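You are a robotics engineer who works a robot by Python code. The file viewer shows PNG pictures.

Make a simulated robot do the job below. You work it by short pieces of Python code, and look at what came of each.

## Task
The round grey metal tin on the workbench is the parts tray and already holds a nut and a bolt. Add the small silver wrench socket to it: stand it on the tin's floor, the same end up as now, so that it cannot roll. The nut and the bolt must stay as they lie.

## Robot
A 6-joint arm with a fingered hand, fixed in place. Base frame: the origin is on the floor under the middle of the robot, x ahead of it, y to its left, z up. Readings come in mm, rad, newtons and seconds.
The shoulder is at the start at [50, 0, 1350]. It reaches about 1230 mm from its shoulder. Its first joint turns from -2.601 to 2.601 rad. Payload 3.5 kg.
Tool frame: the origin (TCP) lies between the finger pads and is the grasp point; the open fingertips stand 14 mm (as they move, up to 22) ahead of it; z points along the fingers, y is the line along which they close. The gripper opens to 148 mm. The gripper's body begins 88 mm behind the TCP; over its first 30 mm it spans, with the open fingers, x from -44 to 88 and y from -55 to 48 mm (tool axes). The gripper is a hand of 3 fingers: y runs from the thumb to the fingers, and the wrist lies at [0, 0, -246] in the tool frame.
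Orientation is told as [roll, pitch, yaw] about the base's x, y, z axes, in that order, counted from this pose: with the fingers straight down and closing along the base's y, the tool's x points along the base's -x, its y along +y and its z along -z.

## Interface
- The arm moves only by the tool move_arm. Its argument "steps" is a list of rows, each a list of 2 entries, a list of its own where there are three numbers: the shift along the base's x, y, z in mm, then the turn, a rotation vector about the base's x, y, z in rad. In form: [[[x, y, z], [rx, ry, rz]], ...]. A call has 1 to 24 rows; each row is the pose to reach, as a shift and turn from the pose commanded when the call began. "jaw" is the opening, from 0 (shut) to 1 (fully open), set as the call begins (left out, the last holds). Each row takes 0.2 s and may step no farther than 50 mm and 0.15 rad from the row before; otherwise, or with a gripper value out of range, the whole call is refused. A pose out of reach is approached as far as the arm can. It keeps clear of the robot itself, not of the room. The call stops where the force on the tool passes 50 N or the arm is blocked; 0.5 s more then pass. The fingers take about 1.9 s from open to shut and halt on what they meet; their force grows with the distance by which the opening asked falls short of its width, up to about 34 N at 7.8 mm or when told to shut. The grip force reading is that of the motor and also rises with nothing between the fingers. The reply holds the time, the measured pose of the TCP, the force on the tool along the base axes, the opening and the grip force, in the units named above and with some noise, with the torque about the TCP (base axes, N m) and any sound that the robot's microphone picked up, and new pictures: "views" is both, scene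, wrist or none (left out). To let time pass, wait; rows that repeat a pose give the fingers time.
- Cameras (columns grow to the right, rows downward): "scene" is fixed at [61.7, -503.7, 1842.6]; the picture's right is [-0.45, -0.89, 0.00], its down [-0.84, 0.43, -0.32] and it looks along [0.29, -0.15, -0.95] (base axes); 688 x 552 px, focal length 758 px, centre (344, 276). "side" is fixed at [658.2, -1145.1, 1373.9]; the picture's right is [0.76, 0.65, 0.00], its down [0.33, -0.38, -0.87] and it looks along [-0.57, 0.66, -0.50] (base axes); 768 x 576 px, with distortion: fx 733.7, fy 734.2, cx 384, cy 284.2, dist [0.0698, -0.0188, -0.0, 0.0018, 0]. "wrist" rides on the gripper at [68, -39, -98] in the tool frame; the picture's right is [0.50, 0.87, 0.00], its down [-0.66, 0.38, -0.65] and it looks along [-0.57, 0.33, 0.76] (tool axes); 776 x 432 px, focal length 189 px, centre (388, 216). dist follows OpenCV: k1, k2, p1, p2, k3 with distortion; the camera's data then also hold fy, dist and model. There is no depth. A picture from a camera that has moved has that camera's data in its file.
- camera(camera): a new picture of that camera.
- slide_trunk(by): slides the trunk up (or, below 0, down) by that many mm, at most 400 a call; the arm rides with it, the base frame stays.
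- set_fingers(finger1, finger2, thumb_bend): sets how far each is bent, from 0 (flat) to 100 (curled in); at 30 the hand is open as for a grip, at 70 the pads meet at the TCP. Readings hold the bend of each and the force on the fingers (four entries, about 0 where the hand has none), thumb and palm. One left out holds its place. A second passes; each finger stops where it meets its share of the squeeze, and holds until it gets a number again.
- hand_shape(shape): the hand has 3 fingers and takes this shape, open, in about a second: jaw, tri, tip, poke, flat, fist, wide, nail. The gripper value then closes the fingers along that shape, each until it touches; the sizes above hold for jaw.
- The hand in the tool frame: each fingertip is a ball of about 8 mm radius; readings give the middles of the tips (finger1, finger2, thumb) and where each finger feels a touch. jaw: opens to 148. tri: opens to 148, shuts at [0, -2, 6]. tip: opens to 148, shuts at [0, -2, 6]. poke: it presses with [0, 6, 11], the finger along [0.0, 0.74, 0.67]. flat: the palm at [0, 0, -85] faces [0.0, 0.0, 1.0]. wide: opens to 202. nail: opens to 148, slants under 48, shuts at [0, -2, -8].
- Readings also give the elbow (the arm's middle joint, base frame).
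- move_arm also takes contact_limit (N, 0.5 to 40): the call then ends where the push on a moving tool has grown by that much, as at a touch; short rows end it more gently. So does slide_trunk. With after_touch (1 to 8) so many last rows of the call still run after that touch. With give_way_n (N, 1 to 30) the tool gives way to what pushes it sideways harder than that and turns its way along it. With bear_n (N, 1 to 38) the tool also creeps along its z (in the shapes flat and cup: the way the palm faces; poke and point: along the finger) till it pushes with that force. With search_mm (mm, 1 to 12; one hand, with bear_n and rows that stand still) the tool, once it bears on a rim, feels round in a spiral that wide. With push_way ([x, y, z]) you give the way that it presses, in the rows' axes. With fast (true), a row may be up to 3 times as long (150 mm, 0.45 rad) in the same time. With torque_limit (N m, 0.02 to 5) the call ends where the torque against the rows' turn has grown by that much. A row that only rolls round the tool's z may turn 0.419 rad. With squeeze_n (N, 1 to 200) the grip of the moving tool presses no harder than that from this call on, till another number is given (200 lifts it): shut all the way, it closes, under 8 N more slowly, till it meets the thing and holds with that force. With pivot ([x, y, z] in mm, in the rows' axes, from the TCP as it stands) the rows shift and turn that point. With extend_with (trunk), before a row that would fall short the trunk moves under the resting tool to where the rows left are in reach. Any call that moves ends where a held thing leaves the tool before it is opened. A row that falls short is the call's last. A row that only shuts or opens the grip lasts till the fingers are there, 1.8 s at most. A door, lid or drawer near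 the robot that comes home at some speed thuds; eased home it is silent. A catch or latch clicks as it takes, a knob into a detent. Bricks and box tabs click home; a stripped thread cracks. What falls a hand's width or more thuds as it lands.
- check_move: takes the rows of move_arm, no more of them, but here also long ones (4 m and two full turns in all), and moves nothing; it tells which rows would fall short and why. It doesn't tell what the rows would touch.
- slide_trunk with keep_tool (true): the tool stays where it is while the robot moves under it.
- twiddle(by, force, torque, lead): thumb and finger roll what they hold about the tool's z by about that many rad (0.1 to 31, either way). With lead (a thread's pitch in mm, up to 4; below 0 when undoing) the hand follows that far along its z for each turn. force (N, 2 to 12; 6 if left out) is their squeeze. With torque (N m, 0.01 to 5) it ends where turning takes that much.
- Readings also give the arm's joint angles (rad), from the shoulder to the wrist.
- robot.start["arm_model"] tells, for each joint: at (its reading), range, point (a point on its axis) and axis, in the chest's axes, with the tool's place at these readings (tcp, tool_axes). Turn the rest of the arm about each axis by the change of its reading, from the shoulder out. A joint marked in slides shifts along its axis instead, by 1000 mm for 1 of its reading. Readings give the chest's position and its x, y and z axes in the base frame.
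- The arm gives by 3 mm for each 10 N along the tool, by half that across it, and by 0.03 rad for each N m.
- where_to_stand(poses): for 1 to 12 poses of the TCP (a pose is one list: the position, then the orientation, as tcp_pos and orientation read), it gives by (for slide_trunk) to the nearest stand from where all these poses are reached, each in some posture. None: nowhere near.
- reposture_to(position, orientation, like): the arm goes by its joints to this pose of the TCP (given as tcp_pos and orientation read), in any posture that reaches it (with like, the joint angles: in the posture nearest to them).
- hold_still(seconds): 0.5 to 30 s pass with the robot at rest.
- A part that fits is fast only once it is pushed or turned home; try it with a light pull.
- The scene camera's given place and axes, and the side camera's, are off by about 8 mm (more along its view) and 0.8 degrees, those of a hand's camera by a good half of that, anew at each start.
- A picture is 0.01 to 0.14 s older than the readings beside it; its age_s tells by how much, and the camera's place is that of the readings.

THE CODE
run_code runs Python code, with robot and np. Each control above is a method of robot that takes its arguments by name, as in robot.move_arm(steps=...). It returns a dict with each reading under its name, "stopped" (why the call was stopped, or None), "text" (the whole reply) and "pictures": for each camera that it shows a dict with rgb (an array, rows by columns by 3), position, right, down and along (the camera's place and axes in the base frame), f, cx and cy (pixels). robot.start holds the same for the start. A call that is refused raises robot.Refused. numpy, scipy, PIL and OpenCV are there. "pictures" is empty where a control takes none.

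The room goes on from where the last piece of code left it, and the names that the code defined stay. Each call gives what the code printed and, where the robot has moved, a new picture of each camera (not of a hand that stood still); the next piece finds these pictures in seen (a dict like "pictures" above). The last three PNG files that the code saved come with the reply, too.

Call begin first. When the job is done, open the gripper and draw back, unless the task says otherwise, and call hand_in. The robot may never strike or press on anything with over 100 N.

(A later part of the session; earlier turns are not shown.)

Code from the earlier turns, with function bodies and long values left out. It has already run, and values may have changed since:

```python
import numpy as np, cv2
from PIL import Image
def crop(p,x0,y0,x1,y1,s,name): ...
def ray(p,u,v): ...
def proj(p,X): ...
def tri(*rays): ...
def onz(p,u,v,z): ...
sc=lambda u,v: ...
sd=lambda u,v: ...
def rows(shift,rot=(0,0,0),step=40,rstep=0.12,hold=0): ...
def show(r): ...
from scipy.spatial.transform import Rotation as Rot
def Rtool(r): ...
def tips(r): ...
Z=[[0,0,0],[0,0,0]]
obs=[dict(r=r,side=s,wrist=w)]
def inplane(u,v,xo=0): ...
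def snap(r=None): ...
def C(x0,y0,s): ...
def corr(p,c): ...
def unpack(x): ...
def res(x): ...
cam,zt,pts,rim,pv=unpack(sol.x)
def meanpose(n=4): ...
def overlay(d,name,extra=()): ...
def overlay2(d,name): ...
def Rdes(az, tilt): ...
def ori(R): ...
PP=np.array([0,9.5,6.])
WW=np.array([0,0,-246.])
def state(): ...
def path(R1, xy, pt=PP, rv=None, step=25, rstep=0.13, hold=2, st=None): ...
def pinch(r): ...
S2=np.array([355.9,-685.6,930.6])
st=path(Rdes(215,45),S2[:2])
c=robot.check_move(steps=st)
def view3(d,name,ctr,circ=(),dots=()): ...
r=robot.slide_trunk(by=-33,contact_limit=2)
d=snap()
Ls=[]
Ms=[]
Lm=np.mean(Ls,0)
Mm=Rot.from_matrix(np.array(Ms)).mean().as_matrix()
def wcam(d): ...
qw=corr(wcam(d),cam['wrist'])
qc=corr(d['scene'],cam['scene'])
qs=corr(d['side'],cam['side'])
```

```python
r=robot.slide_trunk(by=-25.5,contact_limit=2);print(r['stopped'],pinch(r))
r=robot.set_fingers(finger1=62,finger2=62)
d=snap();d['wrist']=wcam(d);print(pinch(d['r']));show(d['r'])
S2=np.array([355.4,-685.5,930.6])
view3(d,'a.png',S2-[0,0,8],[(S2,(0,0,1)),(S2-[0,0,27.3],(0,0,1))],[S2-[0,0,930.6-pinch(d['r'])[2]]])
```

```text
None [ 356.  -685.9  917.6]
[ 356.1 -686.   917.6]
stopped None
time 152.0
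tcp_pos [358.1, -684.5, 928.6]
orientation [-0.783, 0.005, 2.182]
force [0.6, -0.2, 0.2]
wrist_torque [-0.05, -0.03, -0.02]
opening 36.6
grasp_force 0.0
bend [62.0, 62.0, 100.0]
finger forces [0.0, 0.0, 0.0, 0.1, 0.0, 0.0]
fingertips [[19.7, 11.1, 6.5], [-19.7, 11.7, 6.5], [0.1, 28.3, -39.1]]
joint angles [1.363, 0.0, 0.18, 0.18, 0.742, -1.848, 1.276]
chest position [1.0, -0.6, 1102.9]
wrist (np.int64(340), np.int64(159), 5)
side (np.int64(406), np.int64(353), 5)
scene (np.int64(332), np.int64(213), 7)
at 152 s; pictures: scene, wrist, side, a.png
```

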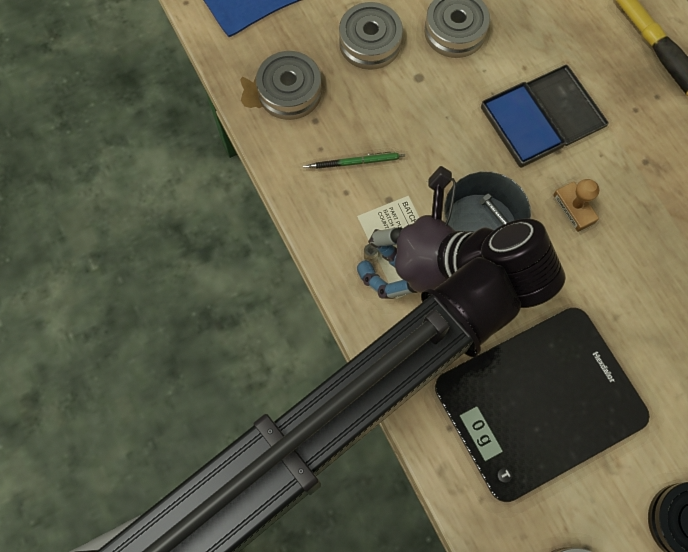

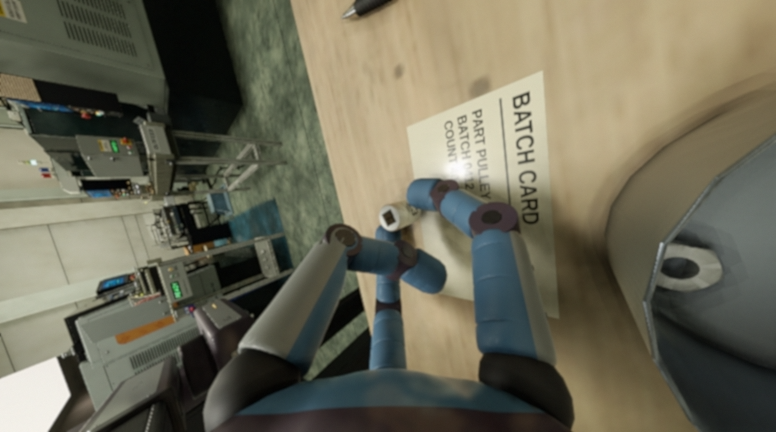

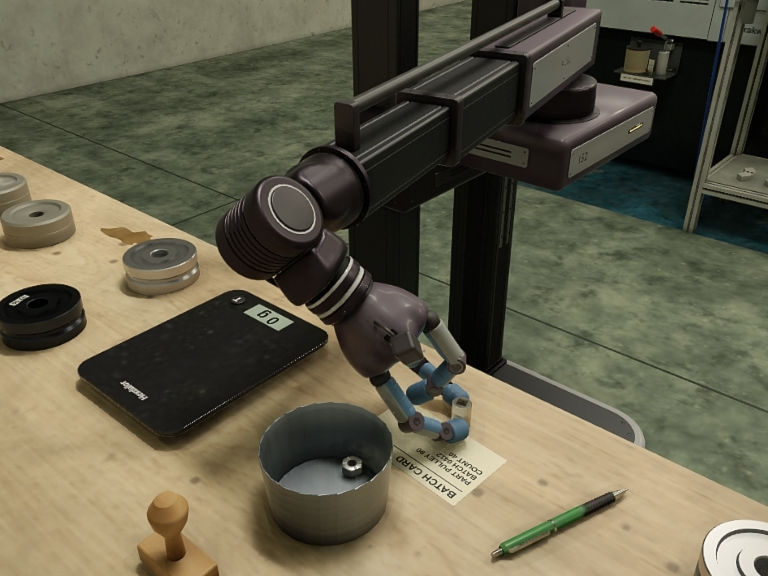

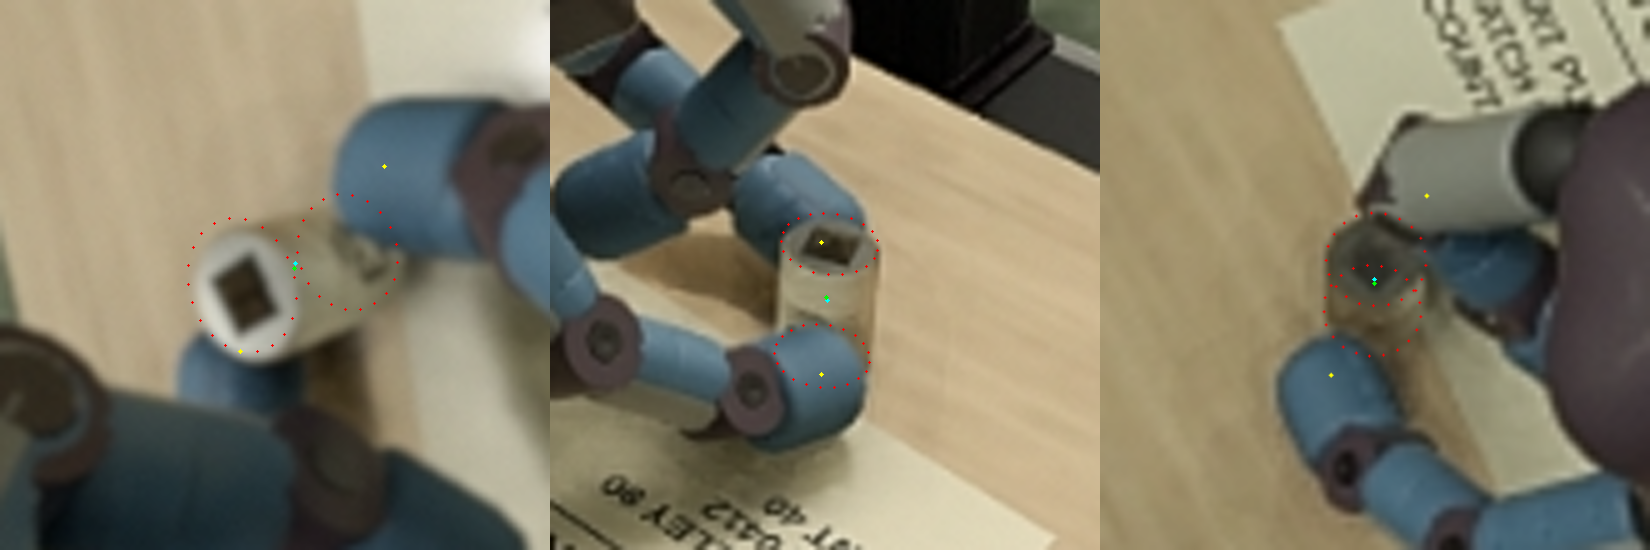

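```python
r=robot.set_fingers(finger1=64,finger2=64);print(r['bend'],r['finger forces'],r['fingertips'])
r=robot.set_fingers(finger1=69,finger2=69);print(r['text'])
def look(name,ctr=None,circ=(),dots=()):
    d=snap();d['wrist']=wcam(d);r=d['r']
    print(r['time'],'pinch',pinch(r),r['bend'],r['finger forces'],r['fingertips'][:2],r.get('touch'),r['force'])
    view3(d,name,pinch(r) if ctr is None else ctr,circ,dots);return d
d=look('a.png',S2-[0,0,8],[(S2,(0,0,1))])
robot.hold_still(seconds=4)
d=look('b.png',S2-[0,0,8],[(S2,(0,0,1))])
```

```text
[64.0, 64.0, 100.0] [0.2, 0.1, 0.0, 0.0, 0.0, 0.1] [[15.7, 9.8, 5.8], [-17.3, 9.3, 7.2], [0.1, 28.3, -39.1]]
time: 154.4
tcp_pos: [358.0, -684.6, 928.6]
orientation: [-0.783, 0.005, 2.182]
force: [0.5, 0.5, 0.3]
mean force: [-0.01, 0.17, 0.01]
wrist_torque: [0.02, 0.0, 0.0]
opening: 37.2
grasp_force: 0.7
shape: fingers
bend: [64.0, 64.0, 100.0]
finger forces: [1.2, 1.0, 0.0, 0.0, 0.0, 0.0]
fingertips: [[15.7, 9.3, 7.5], [-16.1, 9.3, 6.8], [0.2, 28.7, -37.7]]
touch: [[8.7, 10.4, 8.4], [-9.0, 9.4, 7.9], -]
joint angles: [1.363, 0.0, 0.18, 0.18, 0.742, -1.848, 1.276]
elbow: [195.4, -684.8, 1103.0]
trunk travel left (down, up): [-616.0, 354.0]
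chest position: [1.0, -0.6, 1102.9]
chest axes: [[1.0, 0.0, 0.0001], [0.0, 1.0, 0.0001], [-0.0001, -0.0001, 1.0]]
154.9 pinch [ 356.  -686.1  917.6] [64.0, 64.0, 99.0] [1.0, 1.0, 0.0, 0.0, 0.0, 0.1] [[15.7, 9.3, 7.5], [-16.1, 9.3, 6.8]] [[8.1, 9.7, 8.4], [-9.3, 10.0, 8.2], None] [-0.6, 0.2, -0.1]
wrist (np.int64(340), np.int64(159), 5)
side (np.int64(406), np.int64(353), 5)
scene (np.int64(332), np.int64(213), 7)
159.4 pinch [ 356.  -686.1  917.6] [64.0, 64.0, 100.0] [1.0, 1.2, 0.0, 0.1, 0.1, 0.0] [[15.7, 9.3, 7.5], [-16.1, 9.3, 6.8]] [[9.0, 9.8, 7.6], [-9.4, 10.6, 7.9], None] [-0.3, 0.2, 1.0]
wrist (np.int64(340), np.int64(159), 5)
side (np.int64(406), np.int64(353), 5)
scene (np.int64(332), np.int64(213), 7)
at 159 s; pictures: scene, wrist, side, a.png, b.png
```

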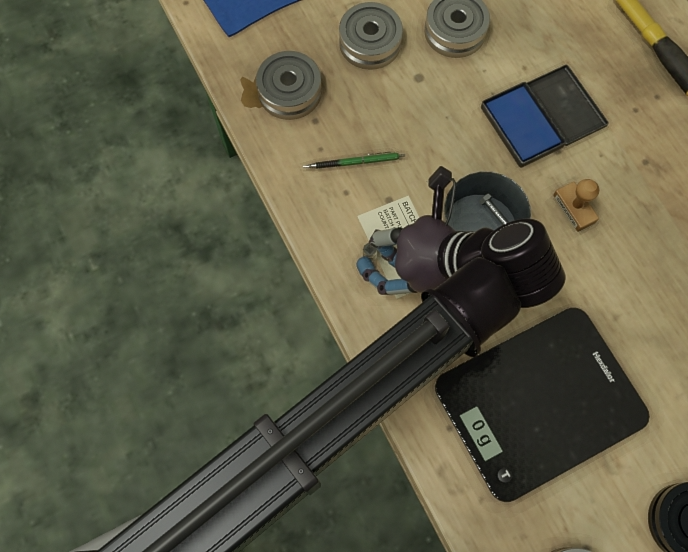

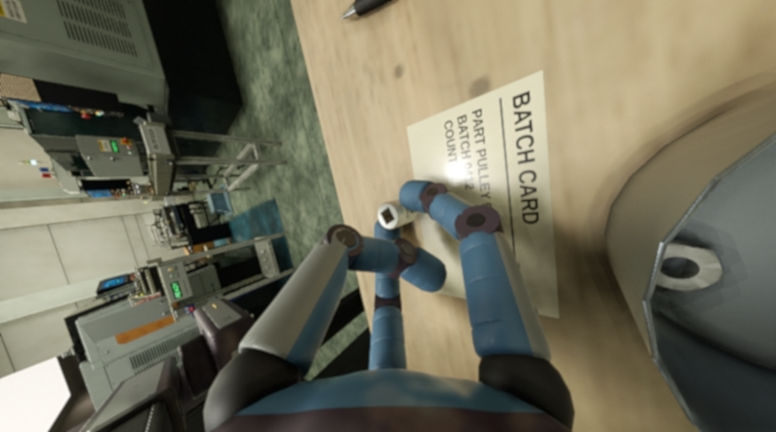

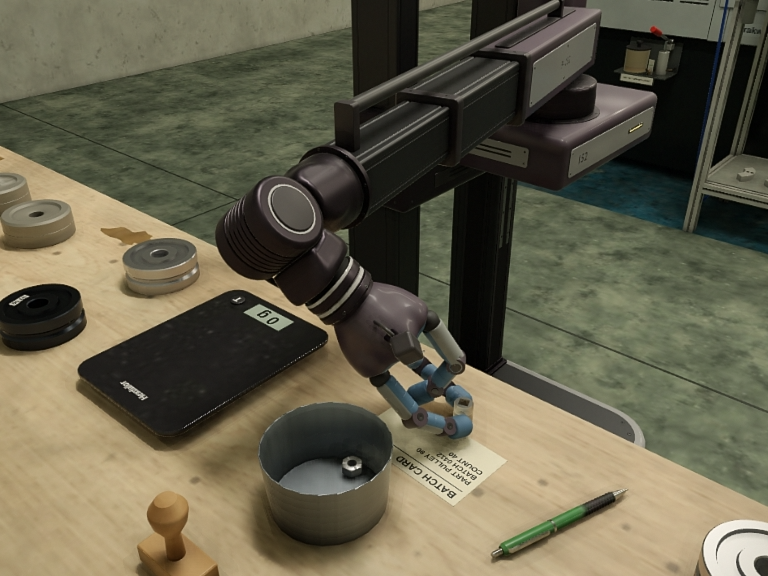

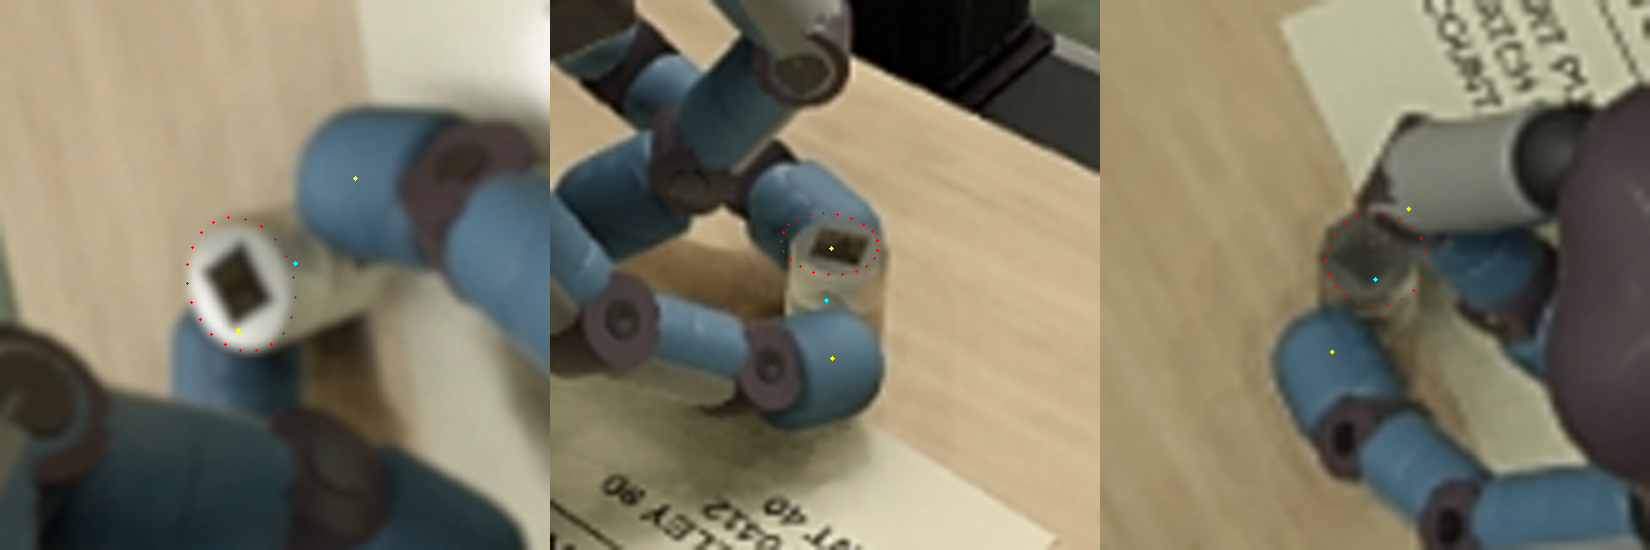

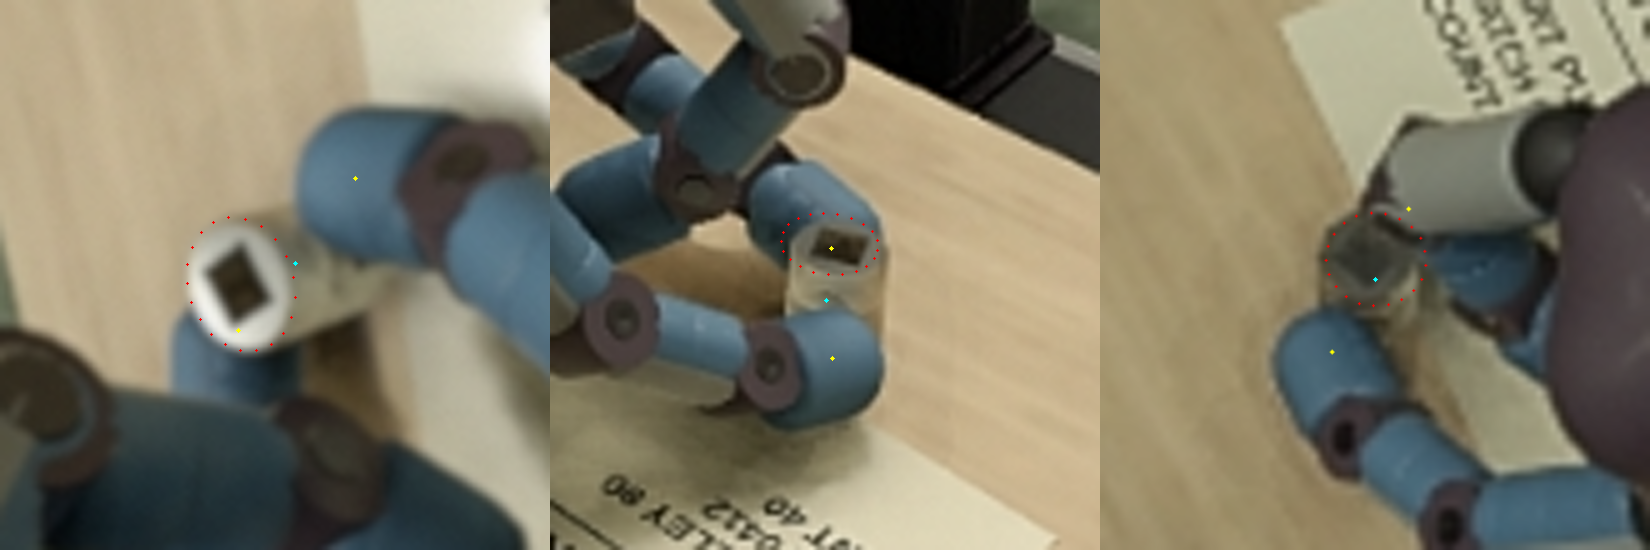

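```python
r=robot.move_arm(steps=[Z]*2,squeeze_n=14);print(r['shape'],r['bend'],r['finger forces'])
r=robot.set_fingers(finger1=69,finger2=69);print(r['bend'],r['finger forces'],r['fingertips'],r.get('touch'))
d=look('a.png',S2-[0,0,8],[(S2,(0,0,1))])
if min(d['r']['finger forces'][:2])>1.5:
    r=robot.slide_trunk(by=7,contact_limit=10)
    d=look('b.png',S2-[0,0,8],[(S2,(0,0,1))])
    robot.hold_still(seconds=8)
    d=look('c.png',S2-[0,0,8],[(S2,(0,0,1))])
```

```text
fingers [64.0, 64.0, 99.0] [1.2, 1.1, 0.0, 0.0, 0.1, 0.1]
[64.0, 64.0, 100.0] [2.8, 2.7, 0.0, 0.1, 0.0, 0.0] [[15.3, 7.1, 9.1], [-15.0, 6.9, 9.5], [0.2, 28.7, -37.7]] [[9.1, 7.9, 9.6], [-10.1, 8.0, 10.0], None]
161.2 pinch [ 356.  -686.1  917.6] [64.0, 64.0, 99.0] [2.7, 2.8, 0.1, 0.0, 0.0, 0.1] [[15.3, 7.1, 9.1], [-15.0, 6.9, 9.5]] [[8.6, 8.1, 9.3], [-10.2, 8.6, 9.8], None] [0.7, -0.7, 1.0]
wrist (np.int64(340), np.int64(159), 5)
side (np.int64(406), np.int64(353), 5)
scene (np.int64(332), np.int64(213), 7)
163.1 pinch [ 355.7 -686.6  923.3] [65.0, 64.0, 100.0] [2.4, 2.4, 0.1, 0.0, 0.1, 0.1] [[14.1, 7.7, 9.3], [-15.0, 6.9, 9.5]] [[7.7, 8.4, 8.4], [-10.8, 8.1, 10.2], None] [-0.6, 0.1, 0.0]
wrist (np.int64(344), np.int64(157), 5)
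side (np.int64(406), np.int64(353), 5)
scene (np.int64(332), np.int64(213), 7)
171.6 pinch [ 355.7 -686.5  923.3] [65.0, 64.0, 99.0] [2.6, 2.5, 0.0, 0.0, 0.1, 0.0] [[14.1, 7.7, 9.3], [-15.0, 6.9, 9.5]] [[8.3, 8.1, 9.2], [-10.4, 7.7, 10.0], None] [-0.7, 0.8, -0.3]
wrist (np.int64(344), np.int64(157), 5)
side (np.int64(406), np.int64(353), 5)
scene (np.int64(332), np.int64(213), 7)
at 172 s; pictures: scene, wrist, side, a.png, b.png, c.png
```

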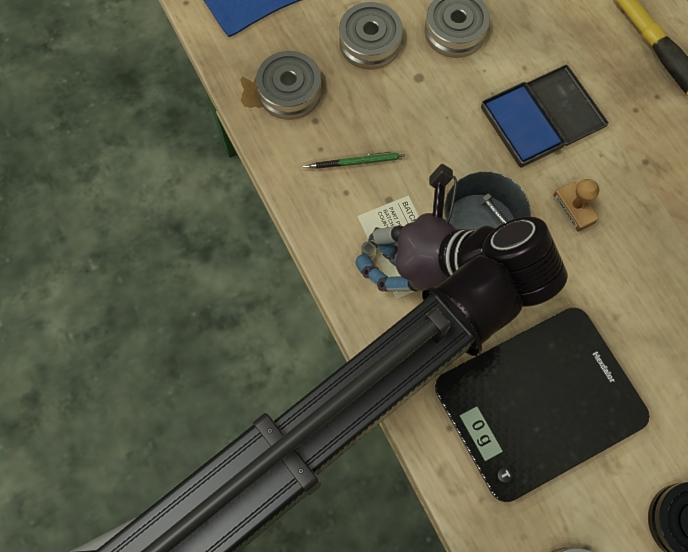

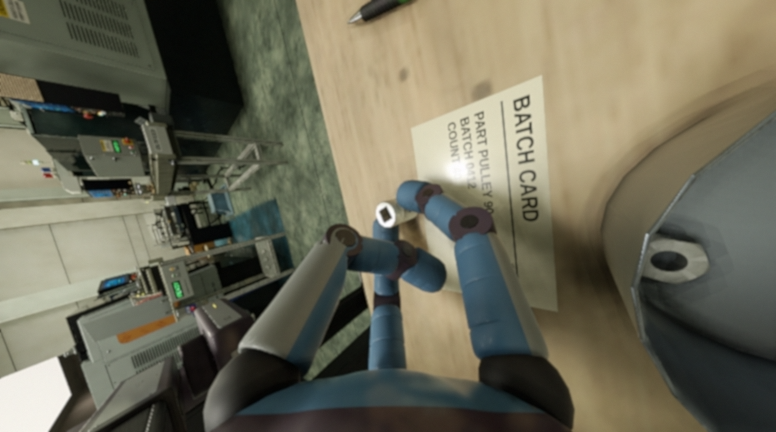

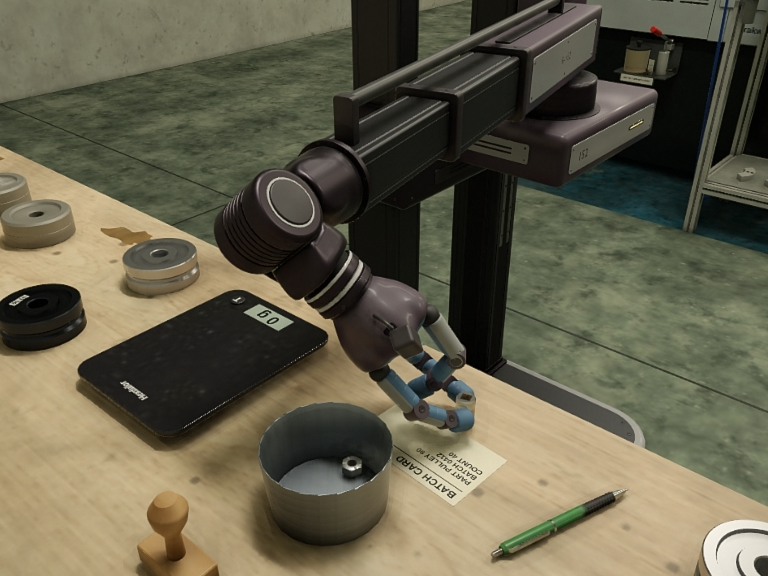

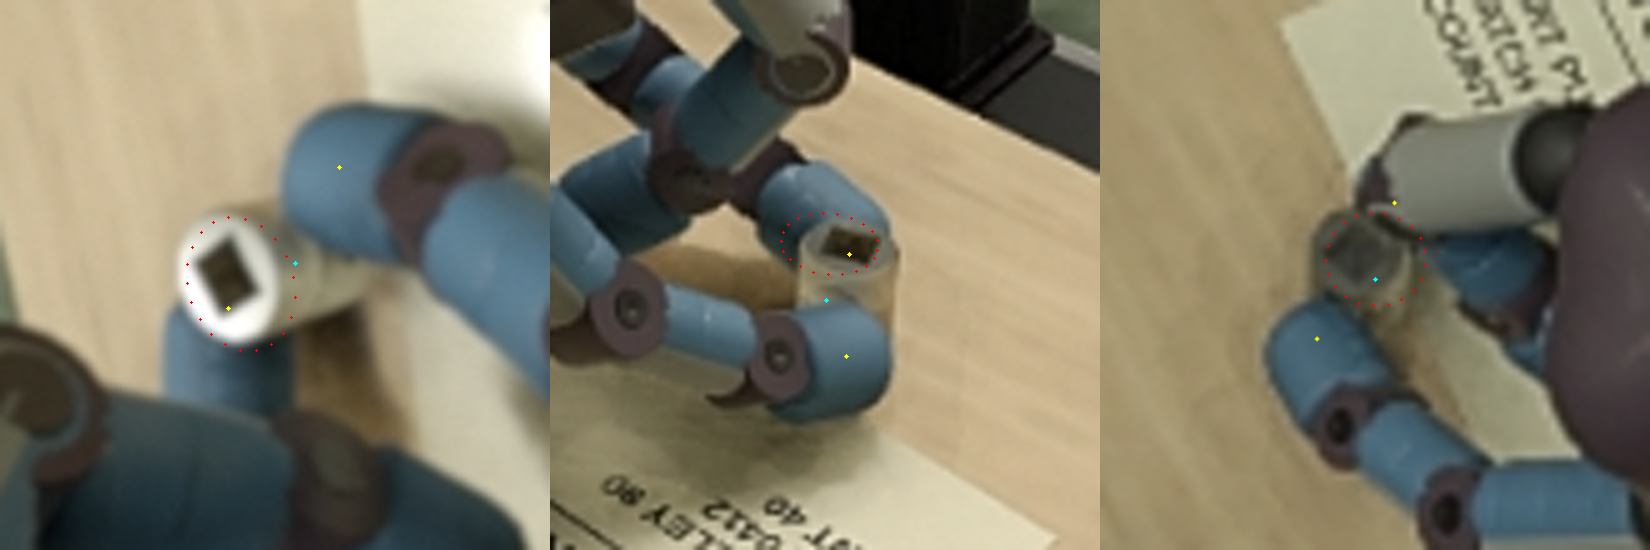

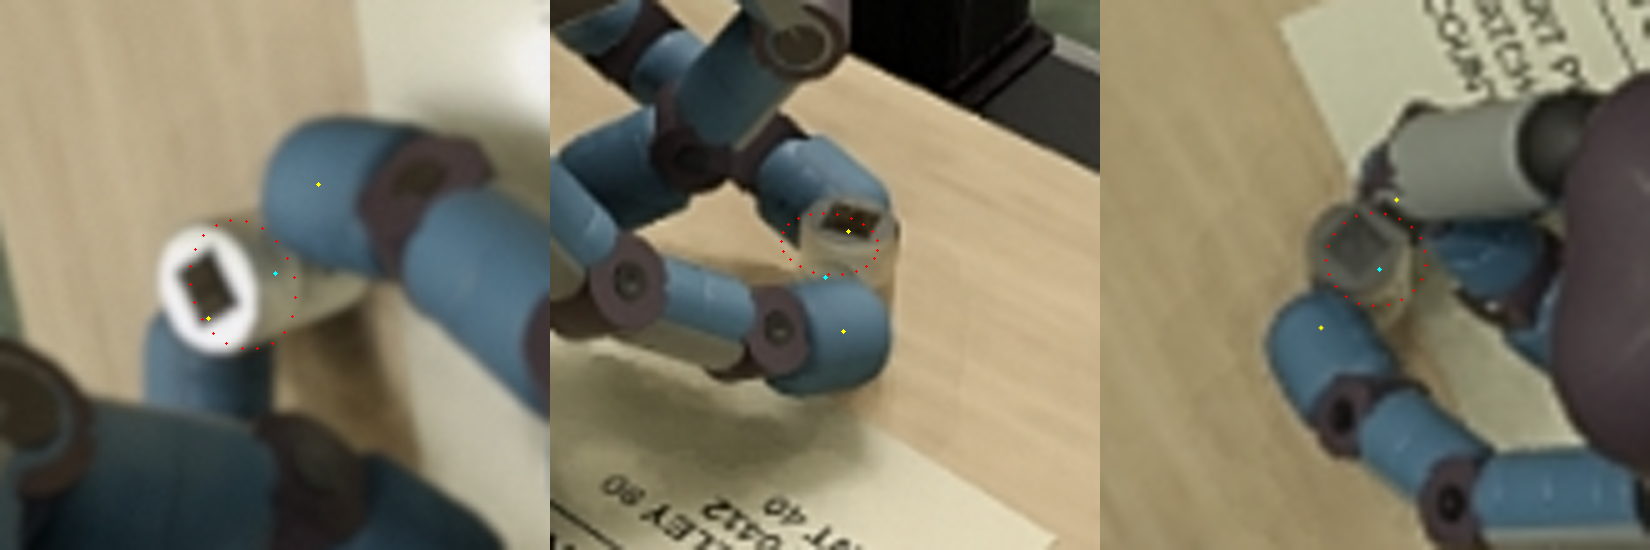

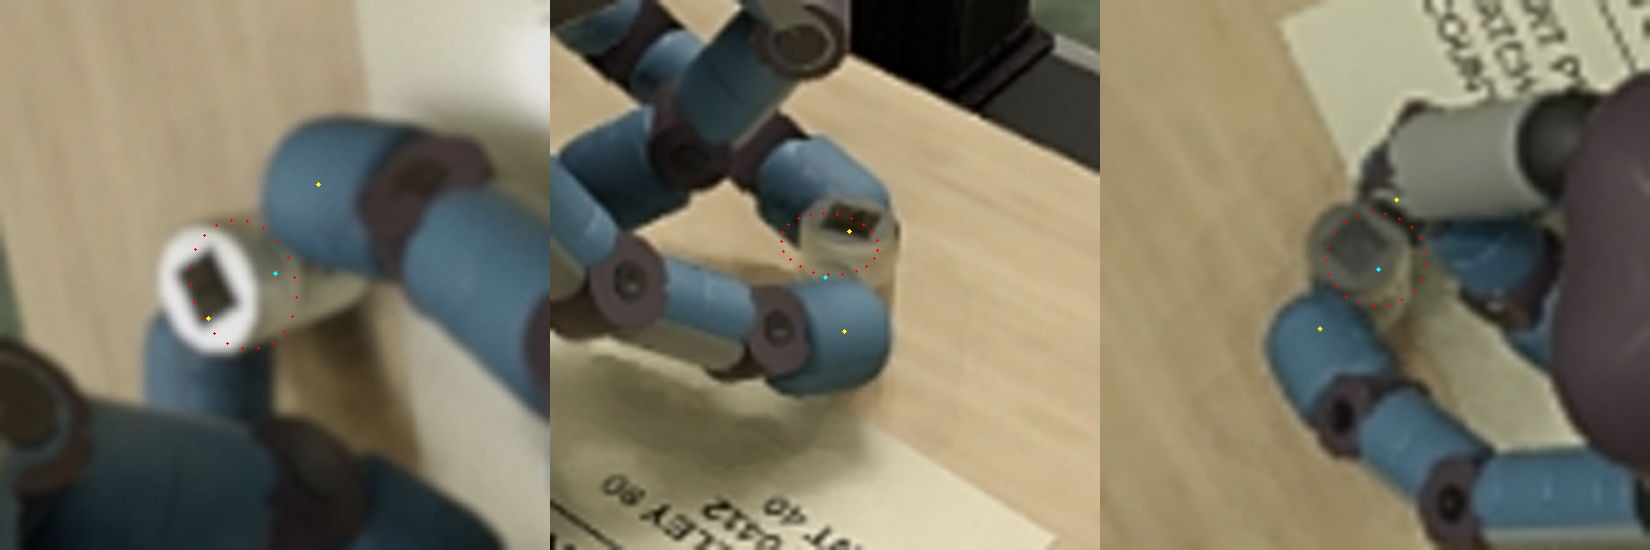

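```python
PP=np.array([0,7.3,9.3])
r=robot.slide_trunk(by=10,contact_limit=10);print(r['stopped'],pinch(r),r['finger forces'])
s0=state();R0=s0[1]
st=path(None,[361,-679],pt=PP,rv=-R0[:,2]*(np.pi-1e-3),rstep=0.137,hold=1,st=s0)
print(len(st),robot.check_move(steps=st)['text'])
r=robot.move_arm(steps=st);print(r['stopped'])
d=look('a.png');print(d['r']['joint angles'],Rtool(d['r'])*100)
```

```text
None [ 359.1 -683.3  932.1] [2.5, 2.3, 0.0, 0.0, 0.0, 0.0]
24 every row is in reach
fingertips at the last pose, as now bent (base frame): [[353.0, -668.0, 943.0], [369.0, -691.0, 943.0], [346.0, -689.0, 991.0]]
None
178.9 pinch [ 362.  -679.1  942.6] [65.0, 64.0, 100.0] [2.3, 2.3, 0.0, 0.1, 0.0, 0.1] [[14.1, 7.7, 9.3], [-15.0, 6.9, 9.5]] [[7.1, 7.5, 8.6], [-10.1, 7.5, 11.3], None] [0.0, 0.5, 0.2]
wrist (np.int64(341), np.int64(153), 5)
side (np.int64(417), np.int64(336), 5)
scene (np.int64(326), np.int64(205), 7)
[1.37, 0.0, 0.18, 0.18, 0.738, -1.852, -1.868] [[-57.1  58.2  57.9]
 [ 82.1  40.7  40. ]
 [ -0.3  70.4 -71. ]]
at 179 s; pictures: scene, wrist, side, a.png
```

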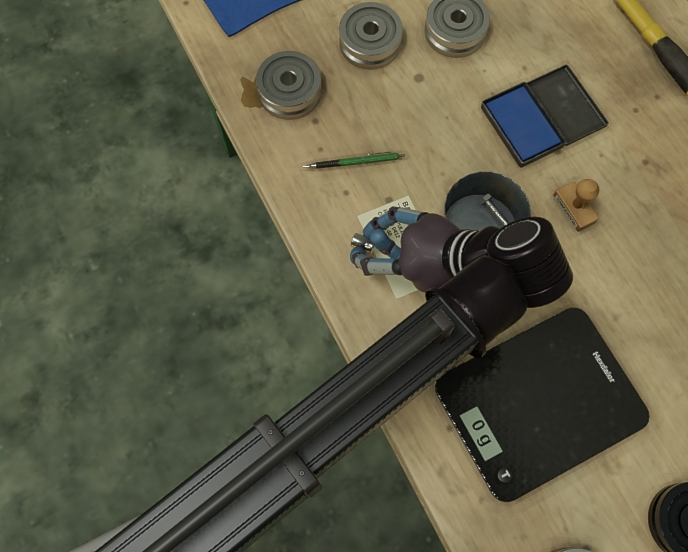

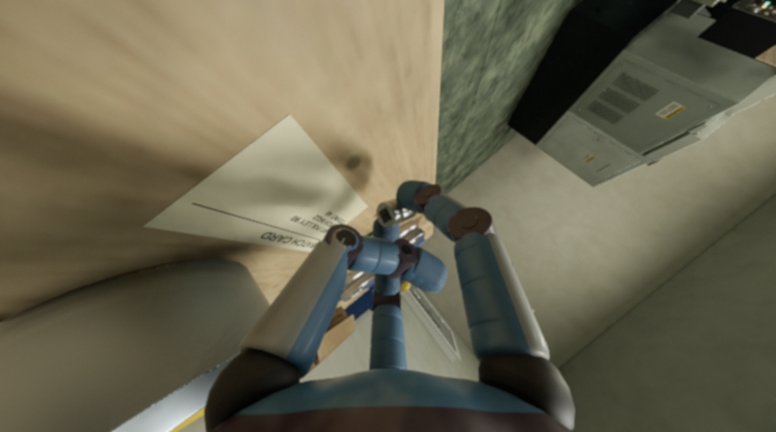

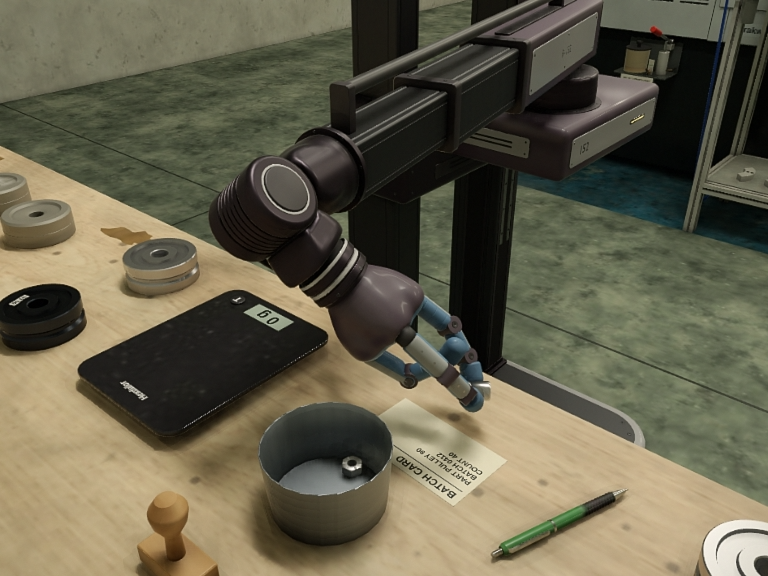

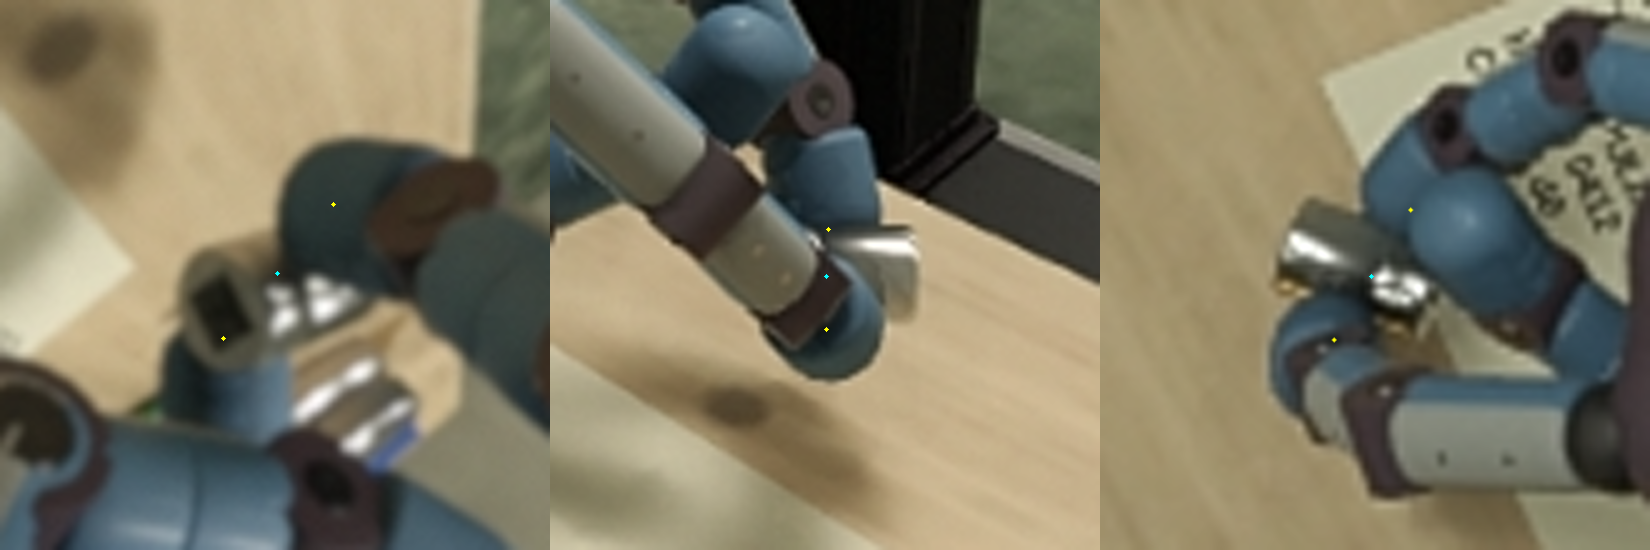

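```python
r=robot.slide_trunk(by=-25,contact_limit=2);print(r['stopped'],pinch(r),r['force'])
def zf(t=1):
    r=robot.hold_still(seconds=t);return r,np.array(r.get('mean force',r['force']))
r,f0=zf();print(pinch(r),f0)
for i in range(6):
    r=robot.slide_trunk(by=-2,contact_limit=1.5);s_=r['stopped']
    r,f=zf();print(s_,pinch(r),f,r['finger forces'],r['fingertips'][:2],r['chest position'])
    if f[2]-f0[2]>0.6 or s_: break
d=look('a.png')
```

```text
None [ 361.3 -678.1  917.6] [0.4, -0.5, 0.9]
[ 361.3 -678.1  917.7] [-0.2  0.1 -0.3]
None [ 360.9 -679.1  916.2] [ 0.1 -0.2 -0.2] [2.2, 2.3, 0.0, 0.0, 0.0, 0.1] [[14.1, 7.7, 9.3], [-15.0, 6.9, 9.5]] [0.0, -1.2, 1091.9]
None [ 361.  -678.7  913.4] [-0.1 -0.1 -0.2] [2.2, 2.3, 0.0, 0.0, 0.0, 0.0] [[14.1, 7.7, 9.3], [-15.0, 6.9, 9.5]] [-0.7, -0.2, 1089.6]
None [ 360.6 -678.1  911.3] [-0.1  0.1 -0.2] [2.2, 2.2, 0.0, 0.0, 0.0, 0.1] [[14.1, 7.7, 9.3], [-15.0, 6.9, 9.5]] [-0.9, 0.5, 1090.0]
None [ 361.4 -679.7  910. ] [ 0.   0.1 -0.2] [2.3, 2.3, 0.1, 0.0, 0.0, 0.1] [[14.1, 7.7, 9.3], [-15.0, 6.9, 9.5]] [-0.1, -0.6, 1086.4]
the force on the tool changed by as much as was asked; the commanded pose is now the measured one [ 360.7 -679.3  909.4] [-0.  -0.2  1.4] [2.6, 3.3, 0.0, 0.0, 0.0, 0.0] [[14.1, 7.7, 9.3], [-15.0, 6.9, 9.5]] [1.0, 0.1, 1085.3]
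191.4 pinch [ 360.7 -679.3  909.4] [65.0, 64.0, 100.0] [2.6, 3.3, 0.0, 0.0, 0.0, 0.1] [[14.1, 7.7, 9.3], [-15.0, 6.9, 9.5]] [[8.4, 9.0, 10.3], [-11.1, 7.2, 12.1], None] [0.2, 0.1, 1.5]
wrist (np.int64(341), np.int64(153), 5)
side (np.int64(414), np.int64(363), 5)
scene (np.int64(326), np.int64(215), 7)
at 191 s; pictures: scene, wrist, side, a.png
```

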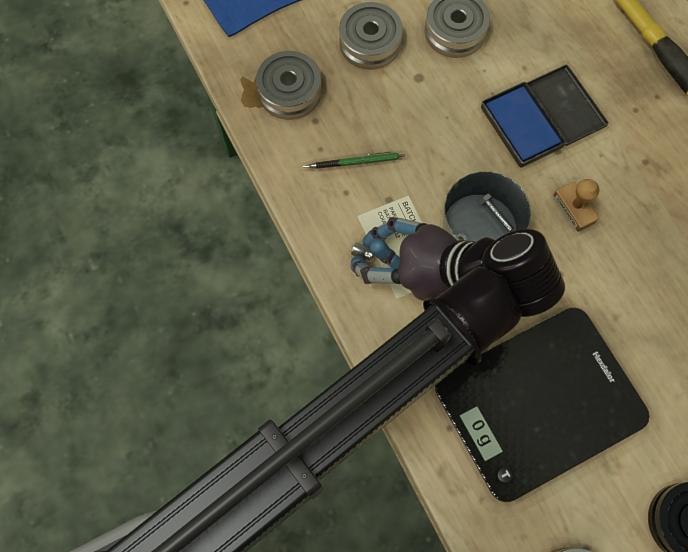

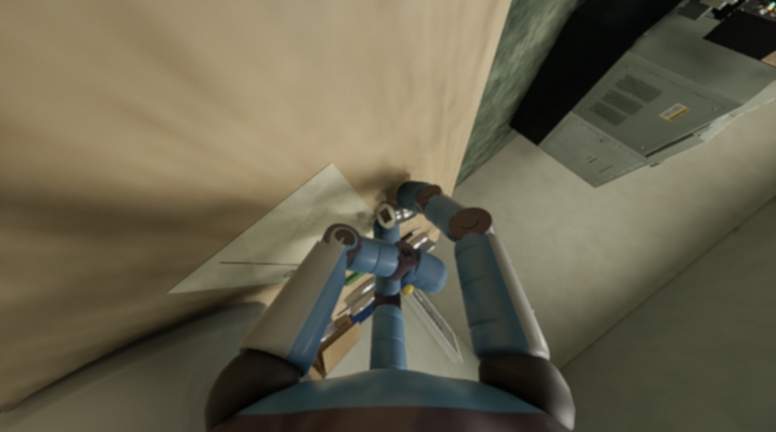

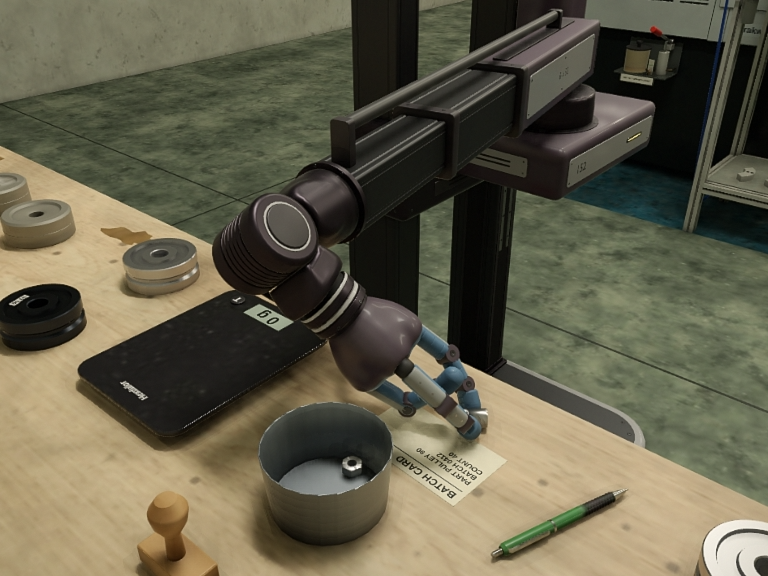

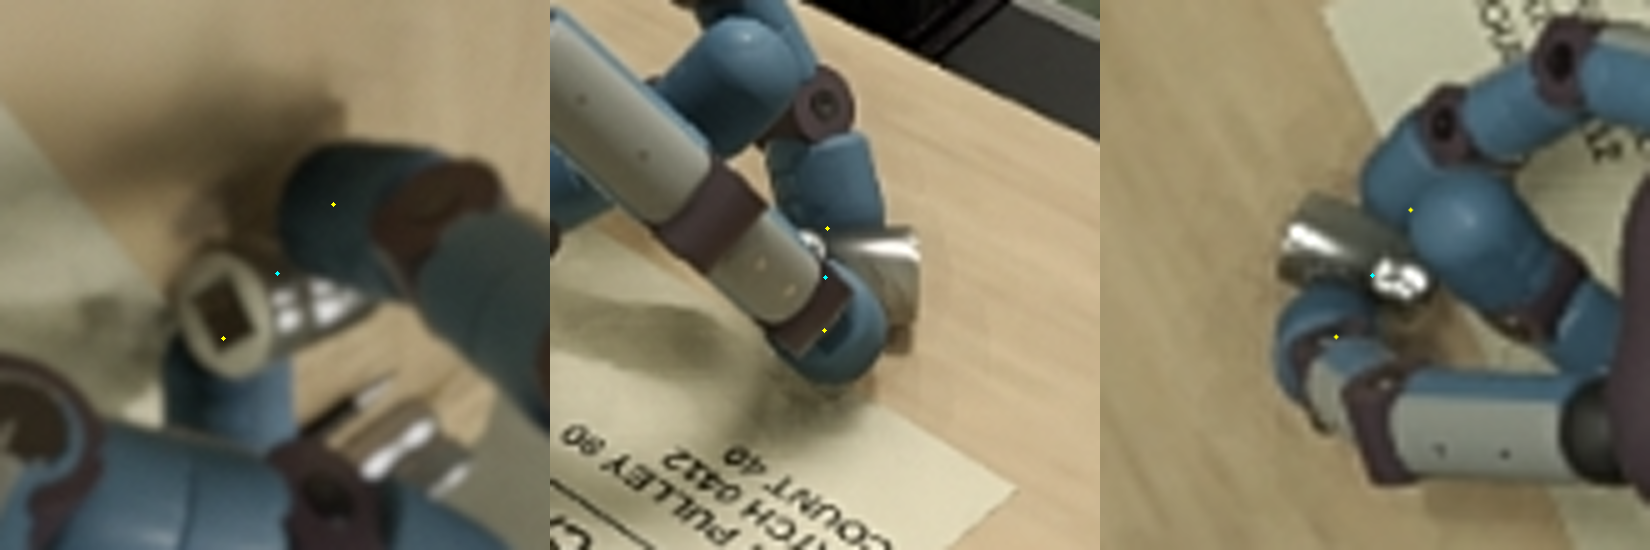

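```python
r=robot.move_arm(steps=[Z]*2,squeeze_n=5)
r=robot.set_fingers(finger1=69,finger2=69);r,f=zf();print(r['bend'],r['finger forces'],r['fingertips'][:2],f)
if f[2]<0.3:
  for i in range(3):
    r=robot.slide_trunk(by=-1.5,contact_limit=1.2);s_=r['stopped']
    r,f=zf();print(s_,pinch(r),f,r['finger forces'],r['fingertips'][:2])
    if f[2]>0.3 or s_: break
d=look('a.png')
```

```text
[66.0, 63.0, 100.0] [1.6, 1.1, 0.0, 0.0, 0.0, 0.0] [[12.5, 7.0, 8.2], [-18.1, 9.3, 9.1]] [-0.1  0.   0.9]
194.4 pinch [ 360.7 -679.2  909.3] [66.0, 63.0, 100.0] [1.6, 1.2, 0.1, 0.0, 0.1, 0.1] [[12.5, 7.0, 8.2], [-18.1, 9.3, 9.1]] [[7.3, 7.6, 11.6], [-12.4, 7.5, 10.5], None] [-0.9, 0.2, 0.2]
wrist (np.int64(341), np.int64(153), 5)
side (np.int64(414), np.int64(363), 5)
scene (np.int64(326), np.int64(215), 7)
at 194 s; pictures: scene, wrist, side, a.png
```

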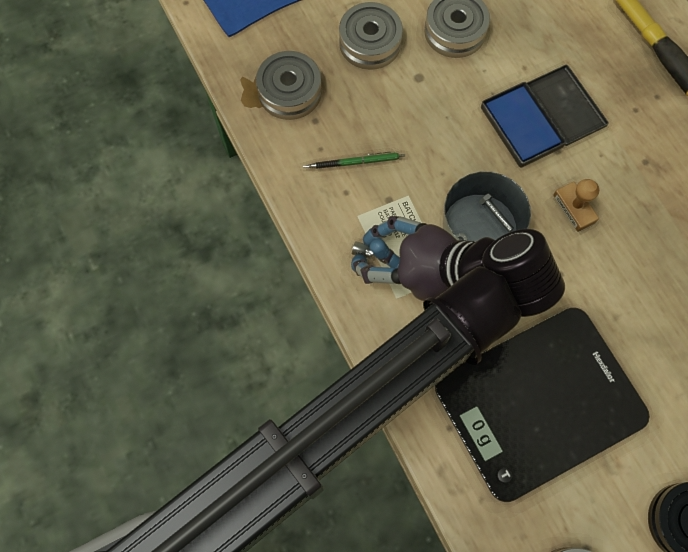

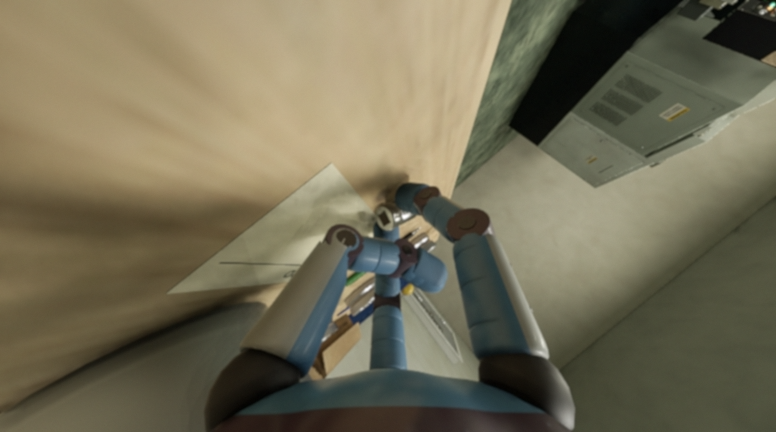

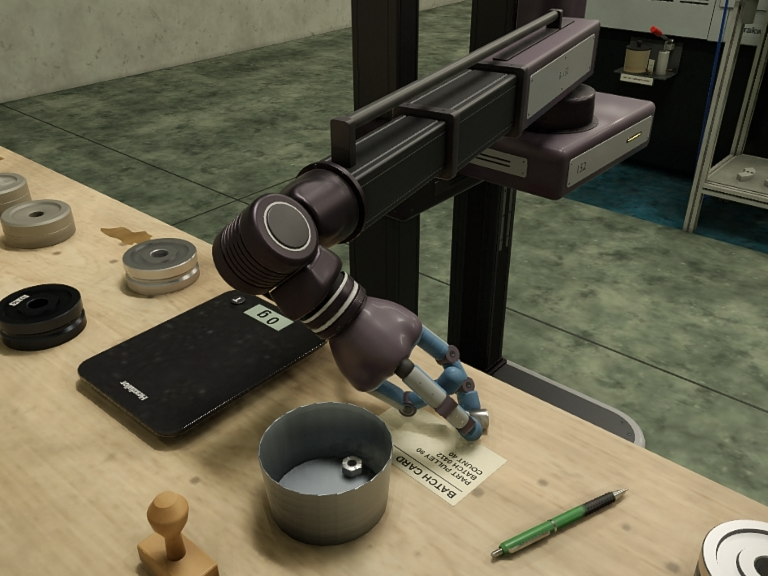

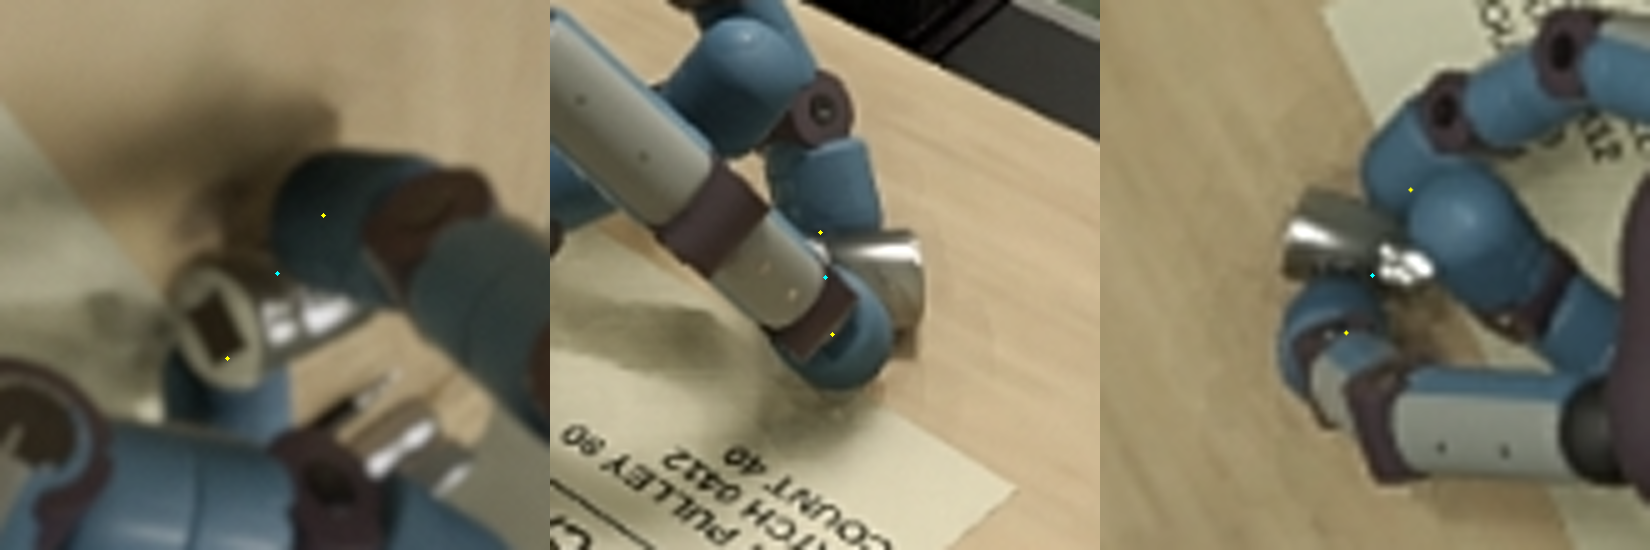

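```python
for b1,b2 in ((65,62),(63.5,61),(62,60)):
    r=robot.set_fingers(finger1=b1,finger2=b2);print(r['bend'],r['finger forces'],r['fingertips'][:2])
d=look('a.png')
robot.hold_still(seconds=3)
d=look('b.png')
```

```text
[66.0, 63.0, 99.0] [0.8, 0.6, 0.0, 0.0, 0.1, 0.1] [[13.1, 6.4, 8.4], [-17.7, 8.1, 9.2]]
[62.0, 60.0, 100.0] [0.0, 0.1, 0.1, 0.0, 0.0, 0.0] [[18.0, 9.5, 7.6], [-22.2, 12.1, 9.0]]
[62.0, 59.0, 100.0] [0.1, 0.1, 0.0, 0.0, 0.0, 0.0] [[20.3, 12.2, 6.0], [-25.2, 14.0, 7.0]]
198.7 pinch [ 360.9 -679.2  909.2] [62.0, 59.0, 100.0] [0.0, 0.1, 0.0, 0.0, 0.1, 0.1] [[20.3, 12.2, 6.0], [-24.2, 13.7, 6.6]] None [-0.5, -0.6, 0.2]
wrist (np.int64(341), np.int64(153), 5)
side (np.int64(414), np.int64(364), 5)
scene (np.int64(326), np.int64(215), 7)
202.2 pinch [ 360.9 -679.2  909.2] [62.0, 59.0, 100.0] [0.1, 0.1, 0.0, 0.0, 0.1, 0.1] [[20.3, 12.2, 6.0], [-24.2, 13.7, 6.6]] None [0.1, 0.0, -0.5]
wrist (np.int64(341), np.int64(153), 5)
side (np.int64(414), np.int64(364), 5)
scene (np.int64(326), np.int64(215), 7)
at 202 s; pictures: scene, wrist, side, a.png, b.png
```

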